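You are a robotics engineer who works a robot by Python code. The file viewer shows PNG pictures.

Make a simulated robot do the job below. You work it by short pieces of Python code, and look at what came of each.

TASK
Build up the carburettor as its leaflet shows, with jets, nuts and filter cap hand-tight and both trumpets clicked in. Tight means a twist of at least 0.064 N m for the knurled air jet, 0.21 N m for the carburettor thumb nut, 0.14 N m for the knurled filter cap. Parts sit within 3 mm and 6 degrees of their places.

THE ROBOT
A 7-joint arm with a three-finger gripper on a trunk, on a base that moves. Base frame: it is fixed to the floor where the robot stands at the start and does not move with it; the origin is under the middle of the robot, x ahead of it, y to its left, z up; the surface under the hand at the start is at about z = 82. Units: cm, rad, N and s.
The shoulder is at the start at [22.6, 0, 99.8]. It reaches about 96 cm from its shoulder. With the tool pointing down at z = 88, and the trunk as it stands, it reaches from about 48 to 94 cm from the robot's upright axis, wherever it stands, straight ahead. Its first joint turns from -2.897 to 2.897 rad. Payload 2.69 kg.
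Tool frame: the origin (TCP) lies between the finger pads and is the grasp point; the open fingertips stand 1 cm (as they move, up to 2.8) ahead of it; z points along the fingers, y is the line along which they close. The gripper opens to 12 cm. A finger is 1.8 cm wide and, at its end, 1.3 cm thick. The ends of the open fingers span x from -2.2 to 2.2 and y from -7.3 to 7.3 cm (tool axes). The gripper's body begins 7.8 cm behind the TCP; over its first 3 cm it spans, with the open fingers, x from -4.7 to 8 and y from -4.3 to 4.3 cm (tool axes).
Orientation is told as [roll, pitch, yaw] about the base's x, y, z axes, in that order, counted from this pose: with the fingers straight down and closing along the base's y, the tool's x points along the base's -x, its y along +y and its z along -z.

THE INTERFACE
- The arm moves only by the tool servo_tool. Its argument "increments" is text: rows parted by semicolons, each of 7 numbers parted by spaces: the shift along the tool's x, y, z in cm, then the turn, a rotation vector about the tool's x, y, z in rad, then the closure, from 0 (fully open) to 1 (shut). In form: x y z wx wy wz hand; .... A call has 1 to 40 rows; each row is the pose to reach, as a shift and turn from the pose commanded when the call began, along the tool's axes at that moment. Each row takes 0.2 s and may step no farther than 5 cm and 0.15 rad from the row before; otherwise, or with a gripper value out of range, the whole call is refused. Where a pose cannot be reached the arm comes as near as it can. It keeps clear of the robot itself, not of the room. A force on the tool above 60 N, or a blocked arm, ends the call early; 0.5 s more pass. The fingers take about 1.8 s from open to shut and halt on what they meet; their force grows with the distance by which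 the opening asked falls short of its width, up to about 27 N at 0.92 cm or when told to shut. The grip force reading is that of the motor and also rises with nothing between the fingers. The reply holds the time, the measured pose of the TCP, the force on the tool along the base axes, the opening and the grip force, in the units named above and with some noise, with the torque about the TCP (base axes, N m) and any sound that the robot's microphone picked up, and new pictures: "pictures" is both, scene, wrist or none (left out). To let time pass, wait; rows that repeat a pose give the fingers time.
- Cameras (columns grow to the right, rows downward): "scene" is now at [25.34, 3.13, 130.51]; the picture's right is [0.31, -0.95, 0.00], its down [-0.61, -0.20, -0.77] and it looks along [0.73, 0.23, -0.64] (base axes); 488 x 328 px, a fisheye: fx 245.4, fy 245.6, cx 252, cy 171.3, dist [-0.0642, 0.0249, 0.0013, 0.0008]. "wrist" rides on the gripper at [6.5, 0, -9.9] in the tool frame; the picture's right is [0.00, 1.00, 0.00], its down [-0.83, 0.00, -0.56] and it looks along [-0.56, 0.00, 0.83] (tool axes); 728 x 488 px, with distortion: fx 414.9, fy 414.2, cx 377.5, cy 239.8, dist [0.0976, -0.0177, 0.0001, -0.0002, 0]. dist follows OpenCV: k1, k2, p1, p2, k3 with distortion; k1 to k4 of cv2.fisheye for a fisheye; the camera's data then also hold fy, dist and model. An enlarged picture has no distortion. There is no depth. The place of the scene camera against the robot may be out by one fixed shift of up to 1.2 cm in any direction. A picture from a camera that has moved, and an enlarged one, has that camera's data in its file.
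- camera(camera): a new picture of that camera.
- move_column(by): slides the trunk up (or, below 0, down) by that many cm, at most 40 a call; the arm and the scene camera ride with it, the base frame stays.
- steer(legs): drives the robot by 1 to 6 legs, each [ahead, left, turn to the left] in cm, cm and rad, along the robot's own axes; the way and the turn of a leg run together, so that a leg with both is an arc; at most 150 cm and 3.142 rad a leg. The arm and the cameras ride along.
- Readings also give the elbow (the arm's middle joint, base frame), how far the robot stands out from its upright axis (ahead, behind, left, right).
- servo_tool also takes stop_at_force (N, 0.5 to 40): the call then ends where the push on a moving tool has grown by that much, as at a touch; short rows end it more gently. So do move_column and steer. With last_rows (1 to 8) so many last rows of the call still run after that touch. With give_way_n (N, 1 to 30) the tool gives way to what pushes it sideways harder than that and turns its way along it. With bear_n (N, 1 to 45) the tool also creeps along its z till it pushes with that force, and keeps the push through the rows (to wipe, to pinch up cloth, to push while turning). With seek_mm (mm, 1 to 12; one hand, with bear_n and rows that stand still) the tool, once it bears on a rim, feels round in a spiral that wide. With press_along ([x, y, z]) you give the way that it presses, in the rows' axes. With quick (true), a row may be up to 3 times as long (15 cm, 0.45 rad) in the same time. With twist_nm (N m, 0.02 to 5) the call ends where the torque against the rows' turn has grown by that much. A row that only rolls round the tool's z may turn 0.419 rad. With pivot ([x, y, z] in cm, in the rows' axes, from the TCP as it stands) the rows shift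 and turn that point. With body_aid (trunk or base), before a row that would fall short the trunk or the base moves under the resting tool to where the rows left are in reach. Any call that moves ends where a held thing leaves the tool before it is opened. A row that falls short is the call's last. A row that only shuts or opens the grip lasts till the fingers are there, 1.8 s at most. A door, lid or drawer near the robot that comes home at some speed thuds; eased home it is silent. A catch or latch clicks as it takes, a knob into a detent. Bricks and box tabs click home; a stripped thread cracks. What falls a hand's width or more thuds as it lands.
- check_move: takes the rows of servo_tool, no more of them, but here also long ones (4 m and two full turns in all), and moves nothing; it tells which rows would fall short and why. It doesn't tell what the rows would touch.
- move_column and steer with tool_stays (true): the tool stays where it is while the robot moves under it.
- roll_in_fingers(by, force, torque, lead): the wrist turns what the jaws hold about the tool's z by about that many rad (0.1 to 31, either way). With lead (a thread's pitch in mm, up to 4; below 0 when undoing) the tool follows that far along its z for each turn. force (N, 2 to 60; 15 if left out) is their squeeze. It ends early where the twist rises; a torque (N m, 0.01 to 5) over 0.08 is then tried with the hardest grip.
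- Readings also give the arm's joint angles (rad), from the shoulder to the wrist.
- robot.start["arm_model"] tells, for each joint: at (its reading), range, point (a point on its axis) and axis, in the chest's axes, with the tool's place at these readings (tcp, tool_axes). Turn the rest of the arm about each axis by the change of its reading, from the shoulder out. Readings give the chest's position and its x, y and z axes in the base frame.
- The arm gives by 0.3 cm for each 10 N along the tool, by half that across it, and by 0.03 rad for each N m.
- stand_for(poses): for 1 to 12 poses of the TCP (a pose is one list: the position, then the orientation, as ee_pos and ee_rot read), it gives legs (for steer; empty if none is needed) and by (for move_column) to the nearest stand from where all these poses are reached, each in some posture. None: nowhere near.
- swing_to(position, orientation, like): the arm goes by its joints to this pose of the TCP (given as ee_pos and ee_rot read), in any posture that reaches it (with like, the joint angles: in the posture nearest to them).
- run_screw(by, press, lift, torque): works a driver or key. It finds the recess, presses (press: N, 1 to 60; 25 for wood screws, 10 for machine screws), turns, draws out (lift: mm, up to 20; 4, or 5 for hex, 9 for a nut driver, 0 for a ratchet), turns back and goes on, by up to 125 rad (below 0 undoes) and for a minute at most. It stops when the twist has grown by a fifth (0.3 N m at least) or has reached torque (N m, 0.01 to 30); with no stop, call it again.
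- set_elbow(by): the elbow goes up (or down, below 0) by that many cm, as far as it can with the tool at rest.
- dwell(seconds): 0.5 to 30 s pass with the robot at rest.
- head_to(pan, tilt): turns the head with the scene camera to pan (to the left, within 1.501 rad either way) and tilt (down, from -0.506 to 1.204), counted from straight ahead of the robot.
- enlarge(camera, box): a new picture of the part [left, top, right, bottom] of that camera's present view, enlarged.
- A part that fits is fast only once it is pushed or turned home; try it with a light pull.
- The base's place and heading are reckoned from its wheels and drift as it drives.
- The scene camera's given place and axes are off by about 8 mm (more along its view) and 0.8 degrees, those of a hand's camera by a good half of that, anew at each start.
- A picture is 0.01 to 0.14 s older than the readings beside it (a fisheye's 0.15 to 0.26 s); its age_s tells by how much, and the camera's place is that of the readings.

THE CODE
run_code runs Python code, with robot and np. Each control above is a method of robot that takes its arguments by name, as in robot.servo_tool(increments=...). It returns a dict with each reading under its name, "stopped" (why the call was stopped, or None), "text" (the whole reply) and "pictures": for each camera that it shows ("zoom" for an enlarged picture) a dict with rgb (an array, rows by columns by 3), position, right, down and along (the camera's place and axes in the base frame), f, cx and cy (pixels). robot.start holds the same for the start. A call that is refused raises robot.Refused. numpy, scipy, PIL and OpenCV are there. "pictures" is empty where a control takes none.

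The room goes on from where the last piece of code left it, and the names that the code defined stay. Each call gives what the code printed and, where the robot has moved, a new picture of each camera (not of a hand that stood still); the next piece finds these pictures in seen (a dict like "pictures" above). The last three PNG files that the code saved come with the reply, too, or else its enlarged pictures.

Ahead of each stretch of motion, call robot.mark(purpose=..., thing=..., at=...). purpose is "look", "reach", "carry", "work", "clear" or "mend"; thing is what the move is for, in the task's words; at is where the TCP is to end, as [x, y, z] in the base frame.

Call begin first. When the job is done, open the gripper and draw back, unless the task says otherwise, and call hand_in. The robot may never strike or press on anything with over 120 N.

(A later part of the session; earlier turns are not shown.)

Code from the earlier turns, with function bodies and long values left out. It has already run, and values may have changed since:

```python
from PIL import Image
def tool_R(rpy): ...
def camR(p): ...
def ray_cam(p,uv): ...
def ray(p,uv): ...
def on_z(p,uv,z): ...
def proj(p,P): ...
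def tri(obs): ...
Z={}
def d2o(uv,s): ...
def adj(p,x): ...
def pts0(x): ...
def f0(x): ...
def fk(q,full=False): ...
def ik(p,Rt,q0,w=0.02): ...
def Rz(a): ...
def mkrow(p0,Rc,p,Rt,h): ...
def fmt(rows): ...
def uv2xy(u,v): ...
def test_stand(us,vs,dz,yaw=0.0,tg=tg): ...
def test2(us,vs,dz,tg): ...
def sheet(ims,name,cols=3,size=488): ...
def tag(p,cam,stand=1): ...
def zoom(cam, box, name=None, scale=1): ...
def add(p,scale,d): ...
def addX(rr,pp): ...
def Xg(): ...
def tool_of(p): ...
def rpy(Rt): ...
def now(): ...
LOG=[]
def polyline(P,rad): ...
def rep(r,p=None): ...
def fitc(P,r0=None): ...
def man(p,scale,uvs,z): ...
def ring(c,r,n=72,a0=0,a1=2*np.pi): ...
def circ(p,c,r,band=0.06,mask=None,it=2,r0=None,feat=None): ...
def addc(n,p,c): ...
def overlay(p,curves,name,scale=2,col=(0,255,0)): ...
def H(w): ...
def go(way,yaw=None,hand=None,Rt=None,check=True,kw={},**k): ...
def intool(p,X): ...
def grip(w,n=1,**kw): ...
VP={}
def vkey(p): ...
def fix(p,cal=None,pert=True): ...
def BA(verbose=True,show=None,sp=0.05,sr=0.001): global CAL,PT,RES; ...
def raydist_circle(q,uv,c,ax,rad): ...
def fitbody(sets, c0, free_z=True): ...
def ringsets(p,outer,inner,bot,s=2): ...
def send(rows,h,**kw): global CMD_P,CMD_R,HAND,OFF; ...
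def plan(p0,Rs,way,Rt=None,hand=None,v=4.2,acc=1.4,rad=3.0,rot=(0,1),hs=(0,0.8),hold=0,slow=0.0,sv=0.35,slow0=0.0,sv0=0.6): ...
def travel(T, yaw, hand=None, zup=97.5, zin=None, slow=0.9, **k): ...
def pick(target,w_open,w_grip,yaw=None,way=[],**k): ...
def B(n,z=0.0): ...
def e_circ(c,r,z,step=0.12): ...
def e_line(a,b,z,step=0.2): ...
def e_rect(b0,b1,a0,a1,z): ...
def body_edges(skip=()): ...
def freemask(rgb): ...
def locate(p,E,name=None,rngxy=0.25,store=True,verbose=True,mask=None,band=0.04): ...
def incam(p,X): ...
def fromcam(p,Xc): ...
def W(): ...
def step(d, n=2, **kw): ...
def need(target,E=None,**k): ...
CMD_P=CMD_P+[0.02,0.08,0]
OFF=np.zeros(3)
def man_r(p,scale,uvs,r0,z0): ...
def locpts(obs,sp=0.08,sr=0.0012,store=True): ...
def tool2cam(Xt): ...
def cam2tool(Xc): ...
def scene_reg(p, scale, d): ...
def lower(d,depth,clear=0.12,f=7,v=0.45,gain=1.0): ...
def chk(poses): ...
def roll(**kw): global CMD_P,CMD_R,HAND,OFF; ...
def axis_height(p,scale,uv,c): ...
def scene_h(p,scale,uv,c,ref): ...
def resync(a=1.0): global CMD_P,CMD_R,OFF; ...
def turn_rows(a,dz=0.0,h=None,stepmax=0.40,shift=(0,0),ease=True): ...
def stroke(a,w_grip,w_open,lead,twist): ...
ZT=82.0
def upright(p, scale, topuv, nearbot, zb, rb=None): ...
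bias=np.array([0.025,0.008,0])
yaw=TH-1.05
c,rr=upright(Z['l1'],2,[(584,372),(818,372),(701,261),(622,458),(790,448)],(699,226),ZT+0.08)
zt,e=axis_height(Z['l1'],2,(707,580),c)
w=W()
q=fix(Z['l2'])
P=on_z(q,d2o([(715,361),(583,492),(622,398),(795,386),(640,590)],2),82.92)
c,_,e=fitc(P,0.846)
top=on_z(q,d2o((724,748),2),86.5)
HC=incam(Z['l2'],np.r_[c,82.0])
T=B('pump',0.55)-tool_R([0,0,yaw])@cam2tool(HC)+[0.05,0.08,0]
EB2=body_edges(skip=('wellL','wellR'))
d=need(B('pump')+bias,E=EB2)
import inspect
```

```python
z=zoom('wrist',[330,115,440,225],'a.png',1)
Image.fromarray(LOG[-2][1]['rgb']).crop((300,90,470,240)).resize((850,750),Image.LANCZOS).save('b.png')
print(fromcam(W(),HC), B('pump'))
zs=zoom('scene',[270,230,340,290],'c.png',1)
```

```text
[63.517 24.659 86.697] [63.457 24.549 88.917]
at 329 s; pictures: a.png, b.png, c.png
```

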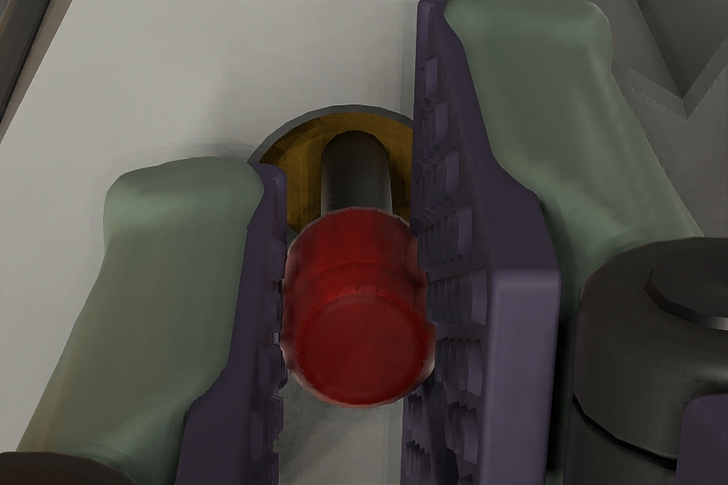

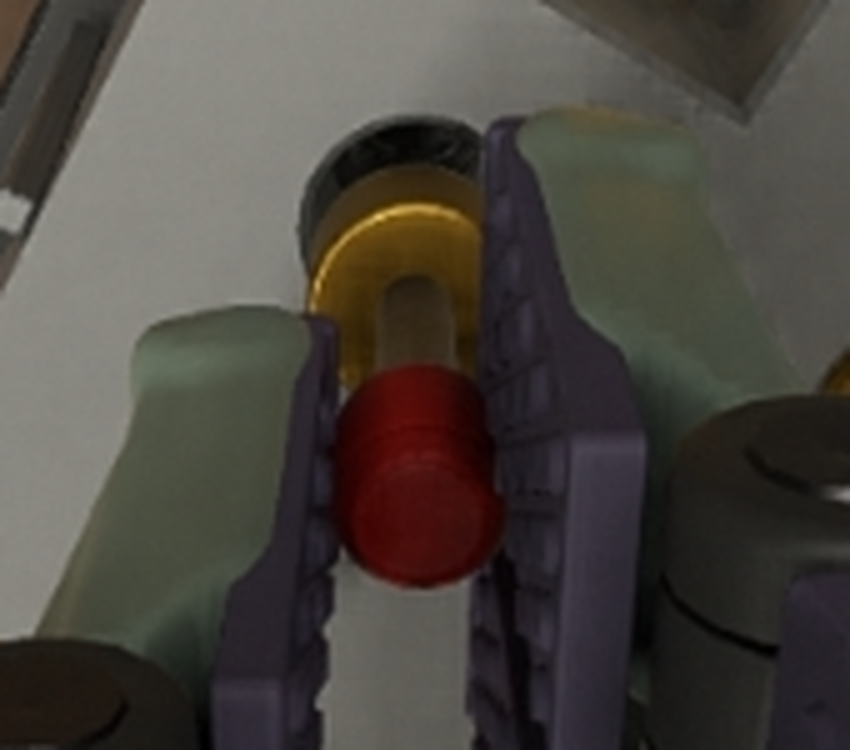

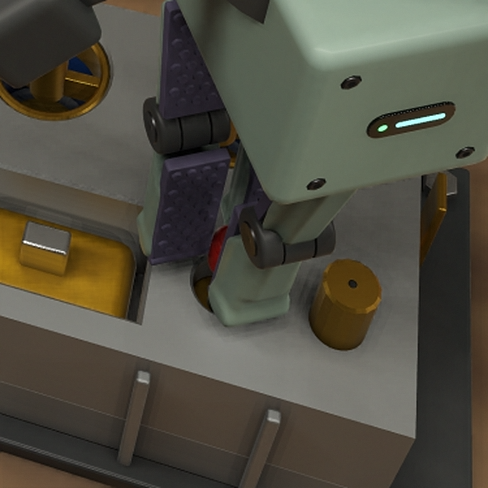

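```python
robot.mark(purpose='clear',thing='plunger',at=[63.5,24.55,92.8])
r=grip(2.0,2)
z=zoom('wrist',[300,90,470,240],'a.png',1)
zg=zoom('scene',[155,150,240,215],'b.png',2)
```

```text
TCP [63.529 24.559 92.763] rpy [0.0017, 0.0007, -0.8225] t 330.2 w 1.91 ff 0.0 F [-0.5, -0.2, -0.5] T [0.02, -0.01, 0.02] q7 -0.869 chest [28.54, 15.63, 99.97] ['mean force: [0.01, 0.05, 0.2]', "joints allow a turn about the tool's z of: [0.349, -2.269]"]
   meas-cmd [ 0.032 -0.045 -0.058] [0.0016, -0.0008, 0.0025] q [1.335, 1.89, -1.073, 2.461, -0.988, 1.611, -0.869]
at 330 s; pictures: scene, wrist, a.png, b.png
```

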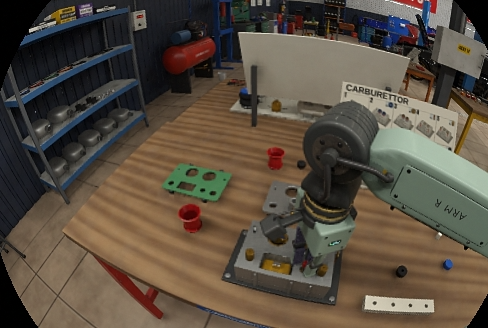

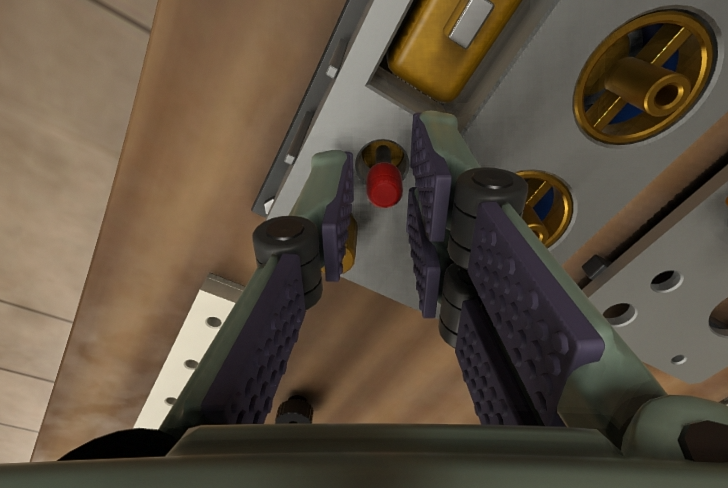

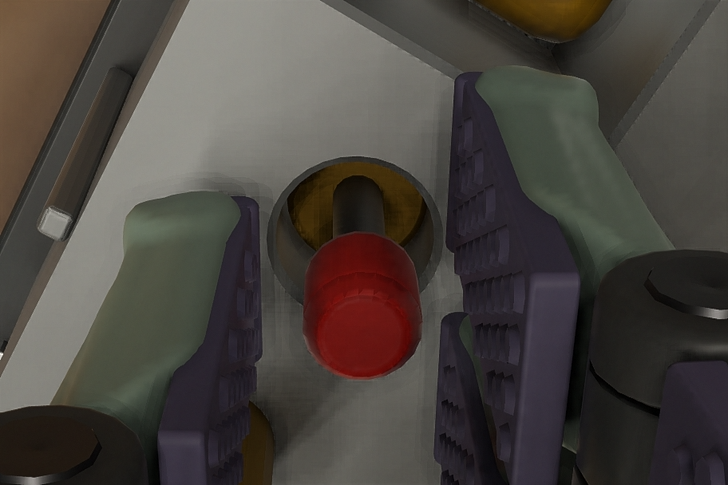

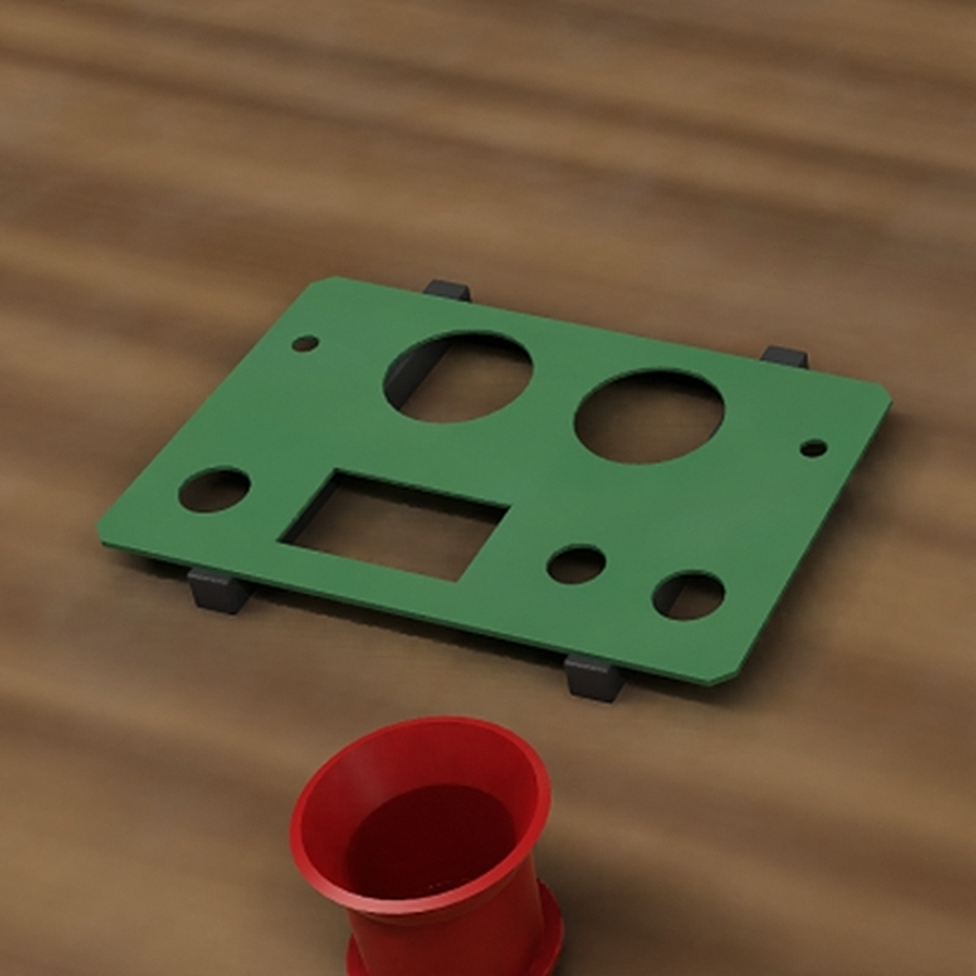

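```python
print(VP.get(vkey(zg)))
q=fix(zg)
uv={'studL':(305,343),'studR':(813,448),'boreL':(458,376),'boreR':(649,415),'jetL':(214,489),'jetR':(688,595),'pump':(577,564),'wFL':(276,541),'wFR':(457,582),'wRR':(512,506),'wRL':(335,468),
'oFL1':(97,527),'oFL2':(103,542),'oFR1':(712,681),'oFR2':(739,670),'oRR1':(891,401),'oRR2':(880,384),'oRL1':(336,276),'oRL2':(315,282)}
for zz in (83.0,83.2):
    P={k:on_z(q,d2o(v,2),zz) for k,v in uv.items()}
    print(zz,np.linalg.norm(P['studL']-P['studR']),np.linalg.norm(P['boreL']-P['boreR']),np.linalg.norm(P['jetL']-P['jetR']))
    a=(P['studL']-P['studR'])[:2]; a/=np.linalg.norm(a); b=np.array([a[1],-a[0]]); c=(P['studL']+P['studR'])[:2]/2-2.85*b
    print('c',c,'ang',np.arctan2(b[1],b[0]))
    print({k:np.round([(v[:2]-c)@b,(v[:2]-c)@a],2).tolist() for k,v in P.items()})
```

```text
None
83.0 15.495854026217538 5.816576720071327 13.680610889742246
c [77.387 62.63 ] ang 0.234422164377866
{'studL': [2.85, 7.75], 'studR': [2.85, -7.75], 'boreL': [2.8, 2.89], 'boreR': [2.82, -2.93], 'jetL': [-3.31, 6.83], 'jetR': [-3.32, -6.86], 'pump': [-3.11, -3.66], 'wFL': [-4.6, 4.18], 'wFR': [-4.6, -1.04], 'wRR': [-1.61, -1.05], 'wRL': [-1.63, 4.18], 'oFL1': [-5.5, 8.93], 'oFL2': [-5.95, 8.45], 'oFR1': [-5.89, -8.65], 'oFR2': [-5.35, -9.13], 'oRR1': [5.3, -9.06], 'oRR2': [5.9, -8.51], 'oRL1': [5.88, 8.52], 'oRL2': [5.45, 8.96]}
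83.2 15.42820463289923 5.791183612622299 13.620886203039017
c [77.216 62.451] ang 0.23442216437786584
{'studL': [2.85, 7.71], 'studR': [2.85, -7.71], 'boreL': [2.8, 2.87], 'boreR': [2.82, -2.92], 'jetL': [-3.29, 6.8], 'jetR': [-3.29, -6.83], 'pump': [-3.08, -3.65], 'wFL': [-4.57, 4.16], 'wFR': [-4.57, -1.03], 'wRR': [-1.59, -1.04], 'wRL': [-1.61, 4.17], 'oFL1': [-5.46, 8.9], 'oFL2': [-5.91, 8.42], 'oFR1': [-5.85, -8.61], 'oFR2': [-5.32, -9.09], 'oRR1': [5.29, -9.02], 'oRR2': [5.89, -8.47], 'oRL1': [5.87, 8.48], 'oRL2': [5.44, 8.92]}
at 330 s; pictures: none, as the robot has not moved
```

```python
GC=np.array([77.2,62.43,83.22]); ga=0.2344
gp=GC+Rz(ga)@np.array([2.125,0.5,0])
T=np.array([gp[0],gp[1],88.6])
robot.mark(purpose='reach',thing='green gasket',at=[float(gp[0]),float(gp[1]),85.1])
r=travel(T,ga-np.pi/2,hand=H(8.45),zup=98.0,zin=95.0,slow0=1.5,rot=(0.12,0.85),hs=(0.2,0.75))
Image.fromarray(W()['rgb']).resize((1456,976),Image.LANCZOS).save('a.png')
zp=zoom('scene',[255,235,345,295],'b.png',2)
```

```text
TCP [78.787 63.432 88.537] rpy [0.0007, -0.0031, -1.3329] t 334.4 w 8.33 ff 0.1 F [-1.3, 0.5, 1.1] T [0.0, -0.03, 0.0] q7 -0.349 chest [28.55, 15.64, 99.94] ["joints allow a turn about the tool's z of: [3.491, -2.618]"]
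   meas-cmd [-0.363  0.022 -0.063] [-0.0028, -0.0014, 0.0035] q [0.035, 1.869, -1.644, 1.274, -1.267, 1.59, -0.349]
at 334 s; pictures: scene, wrist, a.png, b.png
```

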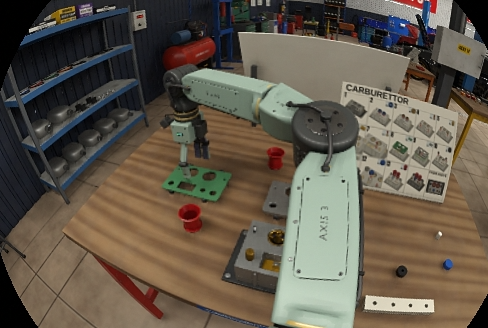

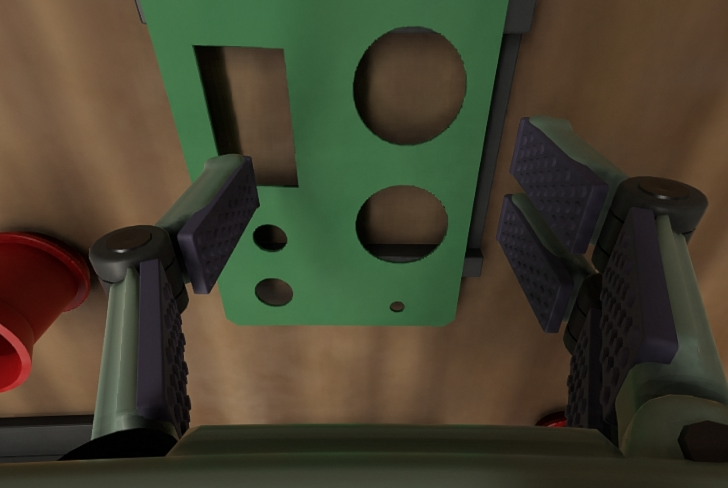

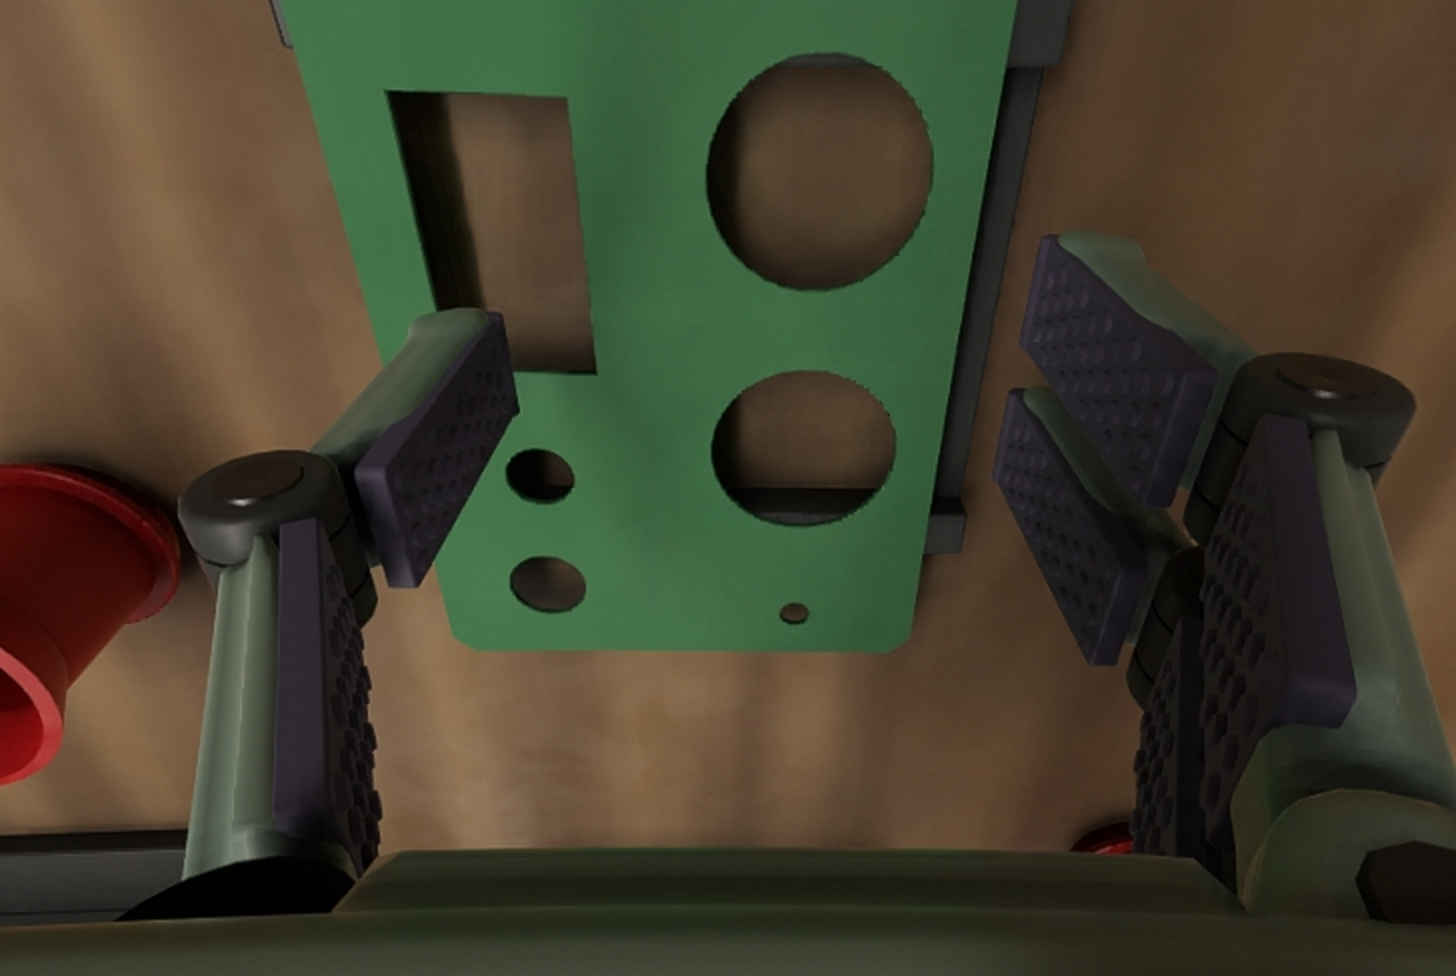

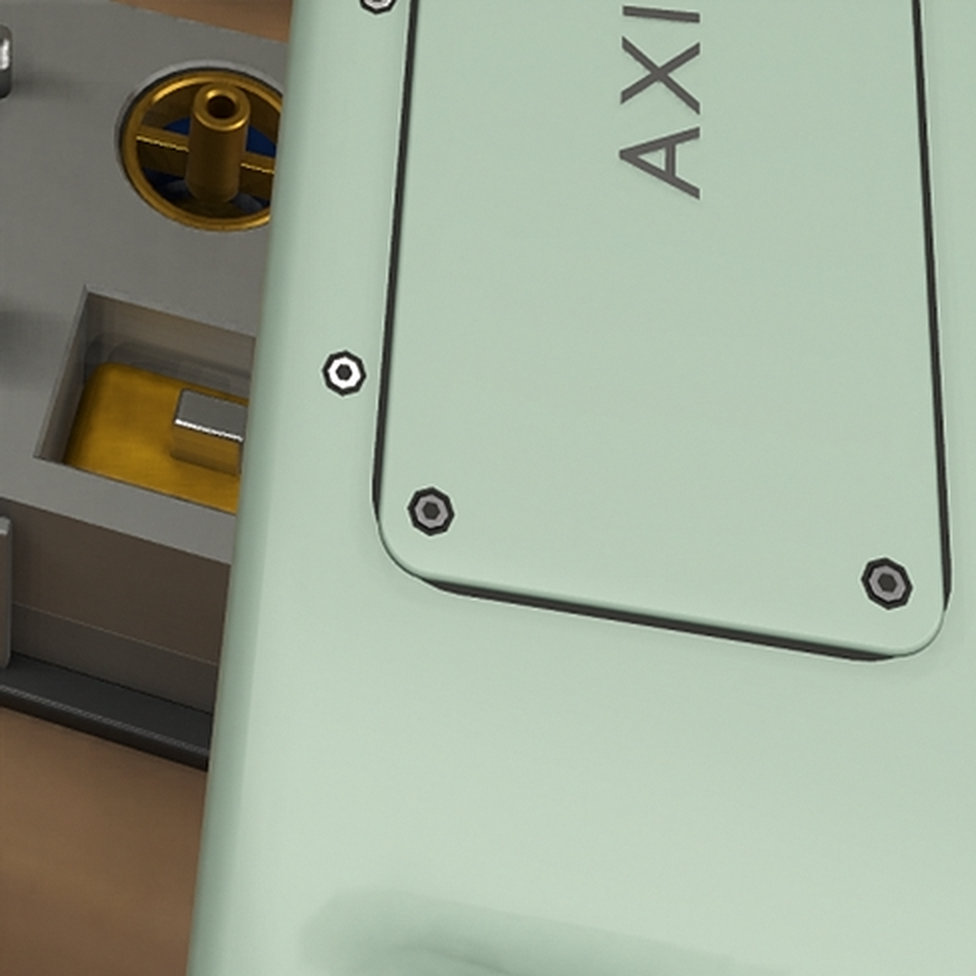

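```python
z1=zoom('wrist',[400,0,580,120],'a.png',2)
z2=zoom('wrist',[400,180,580,300],'b.png',2)
z3=zoom('scene',[160,170,215,210],'c.png',2)
w=W(); q=fix(w)
uv={'wFL':(385,89),'wRL':(568,97),'wRR':(597,375),'studR':(794,613),'jetR':(547,584),'pump':(539,476),'oFR1':(452,636),'oFR2':(474,651),'oRR1':(893,653),'oRR2':(911,640),'rear':(1017,2),'front':(279,2)}
for zz in (83.1,83.2,83.3):
    P={k:on_z(q,d2o(v,2),zz) for k,v in uv.items()}
    print(zz,{k:np.round((Rz(-ga)@(v-GC))[:2],2).tolist() for k,v in P.items()})
    print(man(w,2,[(707,175),(822,54),(934,170),(815,291),(740,90),(900,84),(736,255),(897,255)],zz),man(w,2,[(712,450),(808,370),(896,440),(803,526),(738,395),(872,393),(738,503),(868,500)],zz))
```

```text
83.1 {'wFL': [-4.7, 4.22], 'wRL': [-1.65, 4.2], 'wRR': [-1.68, -1.07], 'studR': [2.73, -7.78], 'jetR': [-3.43, -6.85], 'pump': [-3.22, -3.64], 'oFR1': [-6.04, -8.6], 'oFR2': [-5.57, -9.14], 'oRR1': [5.41, -9.17], 'oRR2': [5.83, -8.69], 'rear': [5.78, 5.66], 'front': [-6.03, 5.38]}
(array([79.219, 65.88 , 83.1  ]), np.float64(2.057107583820162), np.float64(0.010286811112597993)) (array([80.562, 60.218, 83.1  ]), np.float64(2.0507936019588415), np.float64(0.011472013606547149))
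83.2 {'wFL': [-4.67, 4.23], 'wRL': [-1.63, 4.22], 'wRR': [-1.66, -1.02], 'studR': [2.73, -7.69], 'jetR': [-3.4, -6.76], 'pump': [-3.19, -3.57], 'oFR1': [-5.99, -8.5], 'oFR2': [-5.53, -9.04], 'oRR1': [5.38, -9.07], 'oRR2': [5.8, -8.59], 'rear': [5.75, 5.66], 'front': [-5.98, 5.39]}
(array([79.205, 65.902, 83.2  ]), np.float64(2.044119802016543), np.float64(0.010228081150835955)) (array([80.539, 60.276, 83.2  ]), np.float64(2.0378250473091195), np.float64(0.011402364003991083))
83.3 {'wFL': [-4.63, 4.25], 'wRL': [-1.61, 4.24], 'wRR': [-1.64, -0.97], 'studR': [2.72, -7.6], 'jetR': [-3.37, -6.68], 'pump': [-3.16, -3.5], 'oFR1': [-5.94, -8.4], 'oFR2': [-5.48, -8.94], 'oRR1': [5.36, -8.97], 'oRR2': [5.78, -8.49], 'rear': [5.72, 5.67], 'front': [-5.93, 5.4]}
(array([79.191, 65.925, 83.3  ]), np.float64(2.031132011625881), np.float64(0.010169346670464652)) (array([80.517, 60.334, 83.3  ]), np.float64(2.024856640095868), np.float64(0.01133267548792194))
at 334 s; pictures: a.png, b.png, c.png
```

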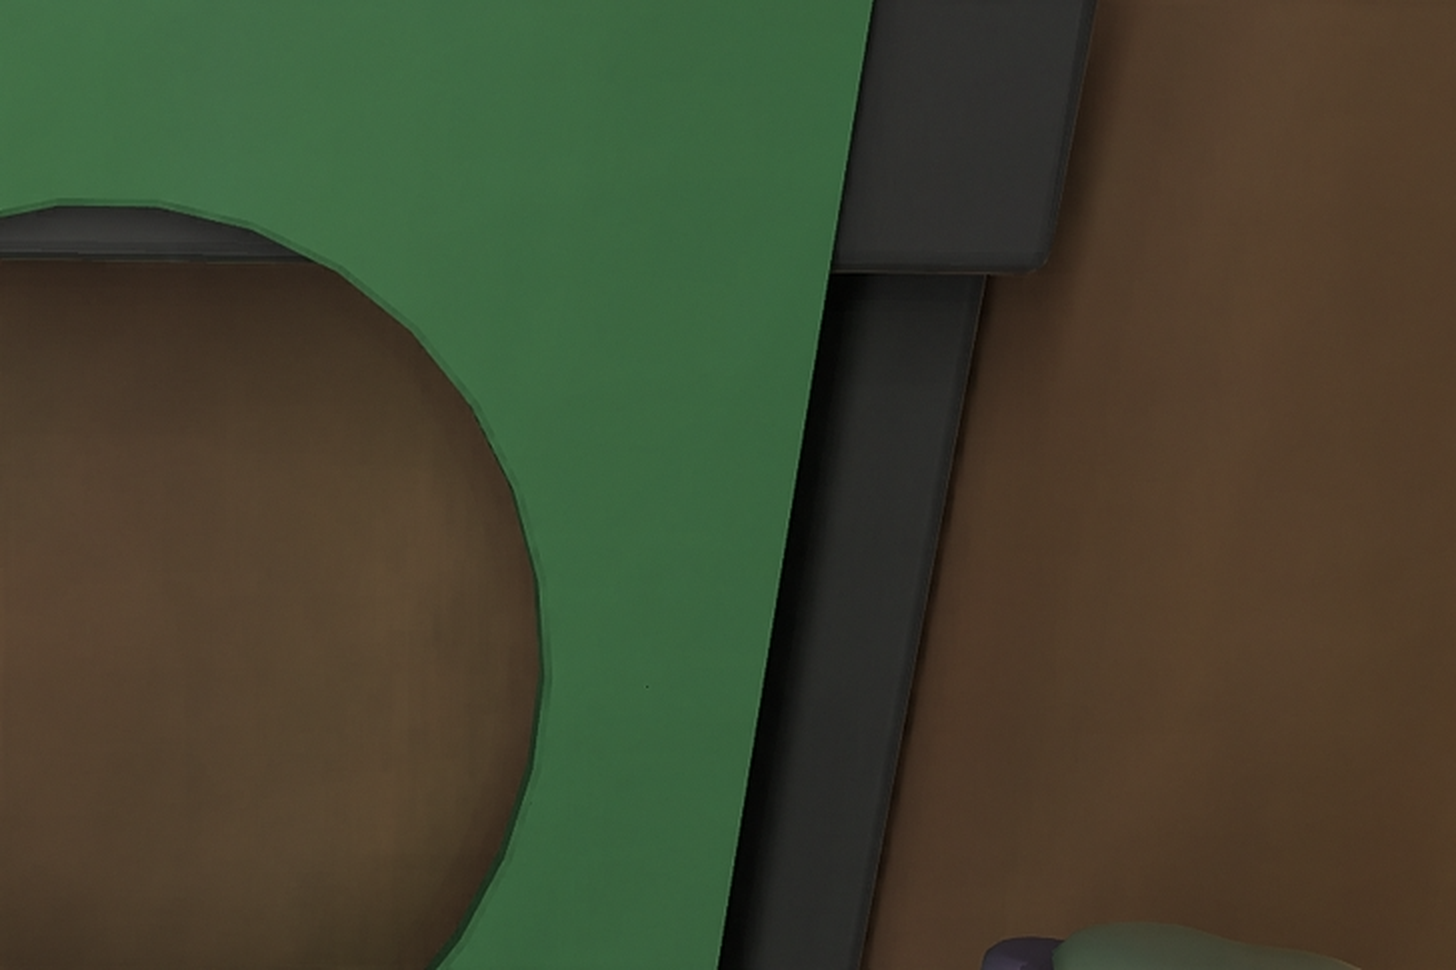

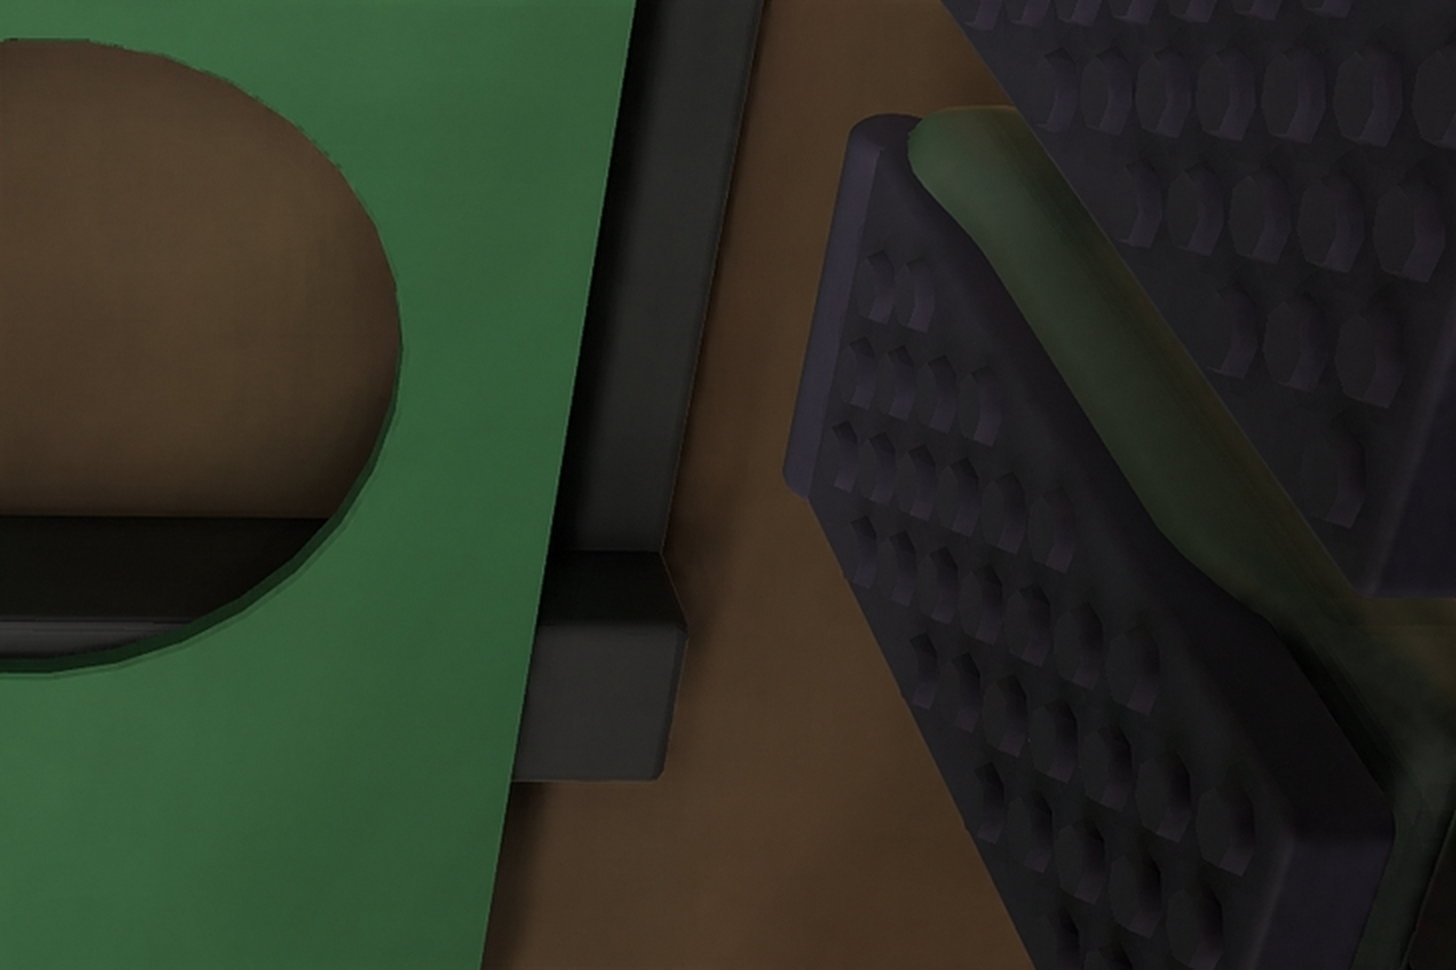

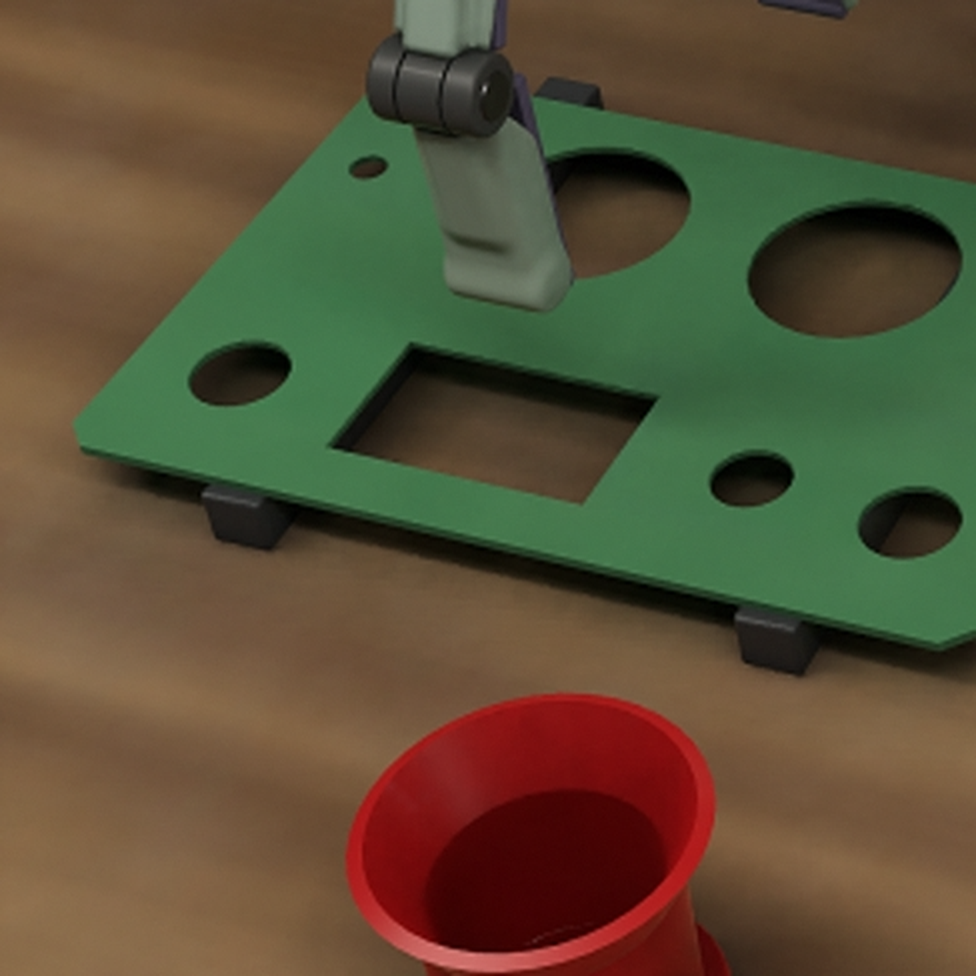

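```python
q2=fix(z2); A=on_z(q2,d2o((686,626),2),83.0)
print('bar top',axis_height(z2,2,(662,551),A))
def ray(q,uv):
    P=on_z(q,uv,q['position'][2]-10); d=P-q['position']; return q['position'],d/np.linalg.norm(d)
def tool_plane(pic,scale,uv,y):
    q=fix(pic,pert=False); o,dd=ray(q,d2o(uv,scale)); p,Rt=tool_of(W()); o=Rt.T@(o-p); dd=Rt.T@dd; return o+dd*(y-o[1])/dd[1]
for uv_ in [(851,132),(784,470),(880,150),(808,497),(1297,835)]: print(tool_plane(z2,2,uv_,8.38/2-0.035))
for uv_ in [(502,315),(519,410),(388,465),(415,585)]: print(tool_plane(w,2,uv_,-8.38/2-0.035))
for uv_ in [(1042,240),(1020,343),(1010,392),(994,472)]: print(tool_plane(w,2,uv_,8.38/2-0.035))
```

```text
bar top (np.float64(82.23969041619253), array([0.016, 0.012]))
Traceback (most recent call last):
  File "code105", line 4, in ray
    P=on_z(q,uv,q['position'][2]-10); d=P-q['position']; return q['position'],d/np.linalg.norm(d)
  File "code5", line 24, in on_z
    d=ray(p,uv); o=np.array(p['position'],float)
  File "code105", line 4, in ray
    P=on_z(q,uv,q['position'][2]-10); d=P-q['position']; return q['position'],d/np.linalg.norm(d)
  File "code5", line 24, in on_z
    d=ray(p,uv); o=np.array(p['position'],float)
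RecursionError: maximum recursion depth exceeded
at 334 s; pictures: none, as the robot has not moved
```

```python
import linecache
def ray(p,uv):
    d=ray_cam(p,uv)@camR(p).T
    return d/np.linalg.norm(d,axis=1,keepdims=True)
def tool_plane(pic,scale,uv,y):
    q=fix(pic,pert=False); o=q['position']; dd=ray(q,d2o(uv,scale))[0]; p,Rt=tool_of(W()); o=Rt.T@(o-p); dd=Rt.T@dd; return o+dd*(y-o[1])/dd[1]
for uv_ in [(851,132),(784,470),(880,150),(808,497),(1297,835)]: print(tool_plane(z2,2,uv_,8.33/2-0.035))
for uv_ in [(502,315),(519,410),(388,465),(415,585)]: print(tool_plane(w,2,uv_,-8.33/2-0.035))
for uv_ in [(1042,240),(1020,343),(1010,392),(994,472)]: print(tool_plane(w,2,uv_,8.33/2-0.035))
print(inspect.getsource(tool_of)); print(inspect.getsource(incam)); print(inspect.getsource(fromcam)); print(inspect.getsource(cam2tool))
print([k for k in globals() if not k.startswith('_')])
```

```text
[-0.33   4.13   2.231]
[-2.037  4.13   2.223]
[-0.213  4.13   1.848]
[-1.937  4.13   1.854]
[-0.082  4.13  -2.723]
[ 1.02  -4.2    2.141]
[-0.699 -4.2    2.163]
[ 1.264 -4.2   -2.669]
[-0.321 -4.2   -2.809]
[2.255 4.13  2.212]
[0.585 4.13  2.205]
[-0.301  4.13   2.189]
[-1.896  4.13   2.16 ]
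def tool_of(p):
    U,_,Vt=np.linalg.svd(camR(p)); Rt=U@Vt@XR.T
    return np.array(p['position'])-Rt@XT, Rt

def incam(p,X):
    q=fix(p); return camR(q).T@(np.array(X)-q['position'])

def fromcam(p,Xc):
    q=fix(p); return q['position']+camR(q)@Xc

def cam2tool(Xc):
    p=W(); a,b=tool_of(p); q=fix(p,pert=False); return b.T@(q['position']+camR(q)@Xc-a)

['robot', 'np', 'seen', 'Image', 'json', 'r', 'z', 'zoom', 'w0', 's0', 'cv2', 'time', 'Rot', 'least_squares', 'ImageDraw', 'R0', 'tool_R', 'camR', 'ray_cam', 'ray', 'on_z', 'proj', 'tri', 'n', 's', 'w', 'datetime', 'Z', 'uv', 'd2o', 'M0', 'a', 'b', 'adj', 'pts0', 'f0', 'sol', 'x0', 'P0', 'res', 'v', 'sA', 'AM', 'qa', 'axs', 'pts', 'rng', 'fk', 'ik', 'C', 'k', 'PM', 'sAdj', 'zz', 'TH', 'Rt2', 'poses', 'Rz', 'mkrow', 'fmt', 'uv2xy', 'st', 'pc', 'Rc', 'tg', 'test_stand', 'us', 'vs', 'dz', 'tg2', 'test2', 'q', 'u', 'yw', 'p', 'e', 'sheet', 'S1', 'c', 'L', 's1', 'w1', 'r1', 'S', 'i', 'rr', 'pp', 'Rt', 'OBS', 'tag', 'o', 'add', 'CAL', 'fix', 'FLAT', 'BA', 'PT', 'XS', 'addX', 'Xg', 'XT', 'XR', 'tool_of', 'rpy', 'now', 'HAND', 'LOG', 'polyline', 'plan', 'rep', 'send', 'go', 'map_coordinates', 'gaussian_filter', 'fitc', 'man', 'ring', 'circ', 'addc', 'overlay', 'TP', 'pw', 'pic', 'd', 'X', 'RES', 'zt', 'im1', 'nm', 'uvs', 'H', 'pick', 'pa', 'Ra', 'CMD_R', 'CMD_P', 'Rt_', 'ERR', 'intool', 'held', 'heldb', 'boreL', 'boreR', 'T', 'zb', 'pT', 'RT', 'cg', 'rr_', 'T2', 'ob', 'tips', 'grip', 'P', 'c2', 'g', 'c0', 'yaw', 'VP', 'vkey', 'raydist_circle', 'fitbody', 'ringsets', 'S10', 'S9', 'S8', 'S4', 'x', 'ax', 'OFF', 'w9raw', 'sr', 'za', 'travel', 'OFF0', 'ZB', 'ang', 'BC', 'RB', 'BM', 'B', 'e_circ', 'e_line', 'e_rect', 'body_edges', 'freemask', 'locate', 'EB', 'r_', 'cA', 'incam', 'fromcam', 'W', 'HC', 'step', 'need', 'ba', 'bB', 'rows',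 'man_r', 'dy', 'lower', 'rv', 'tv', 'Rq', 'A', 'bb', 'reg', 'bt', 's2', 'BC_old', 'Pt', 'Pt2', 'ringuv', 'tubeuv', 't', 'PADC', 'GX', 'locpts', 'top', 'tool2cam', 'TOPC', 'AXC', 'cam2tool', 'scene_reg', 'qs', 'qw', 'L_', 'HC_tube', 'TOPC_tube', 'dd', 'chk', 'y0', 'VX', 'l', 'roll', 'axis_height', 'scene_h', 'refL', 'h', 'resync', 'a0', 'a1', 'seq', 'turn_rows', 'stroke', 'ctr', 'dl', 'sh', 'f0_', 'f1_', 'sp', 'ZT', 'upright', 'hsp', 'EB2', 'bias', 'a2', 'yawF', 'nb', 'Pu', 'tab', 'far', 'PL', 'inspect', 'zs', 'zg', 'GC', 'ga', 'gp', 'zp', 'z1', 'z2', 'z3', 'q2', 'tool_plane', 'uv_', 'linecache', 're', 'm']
at 334 s; pictures: none, as the robot has not moved
```

```python
gp=GC+Rz(ga)@np.array([2.095,0.3,0]); gp[2]=85.05
p,_=now(); d=gp-p; print(d)
robot.mark(purpose='reach',thing='green gasket',at=[float(x) for x in gp])
r=pick(CMD_P+d,8.45,6.8,way=[CMD_P+[d[0],d[1],-1.2]])
Image.fromarray(W()['rgb']).resize((1456,976),Image.LANCZOS).save('a.png')
z3=zoom('scene',[160,155,235,210],'c.png',2)
```

```text
[ 0.381 -0.223 -3.487]
TCP [79.334 63.077 85.22 ] rpy [0.0006, -0.0005, -1.3322] t 336.5 w 7.41 ff 16.0 F [-0.5, 0.0, 0.7] T [-0.01, 0.01, -0.03] q7 -0.346 chest [28.54, 15.63, 99.94] ['mean force: [-0.14, -0.15, -0.04]', "joints allow a turn about the tool's z of: [3.491, -2.618]"]
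   meas-cmd [-0.197 -0.109  0.107] [-0.0004, -0.0007, 0.0042] q [0.047, 1.826, -1.674, 1.299, -1.3, 1.541, -0.346]
at 337 s; pictures: scene, wrist, a.png, c.png
```

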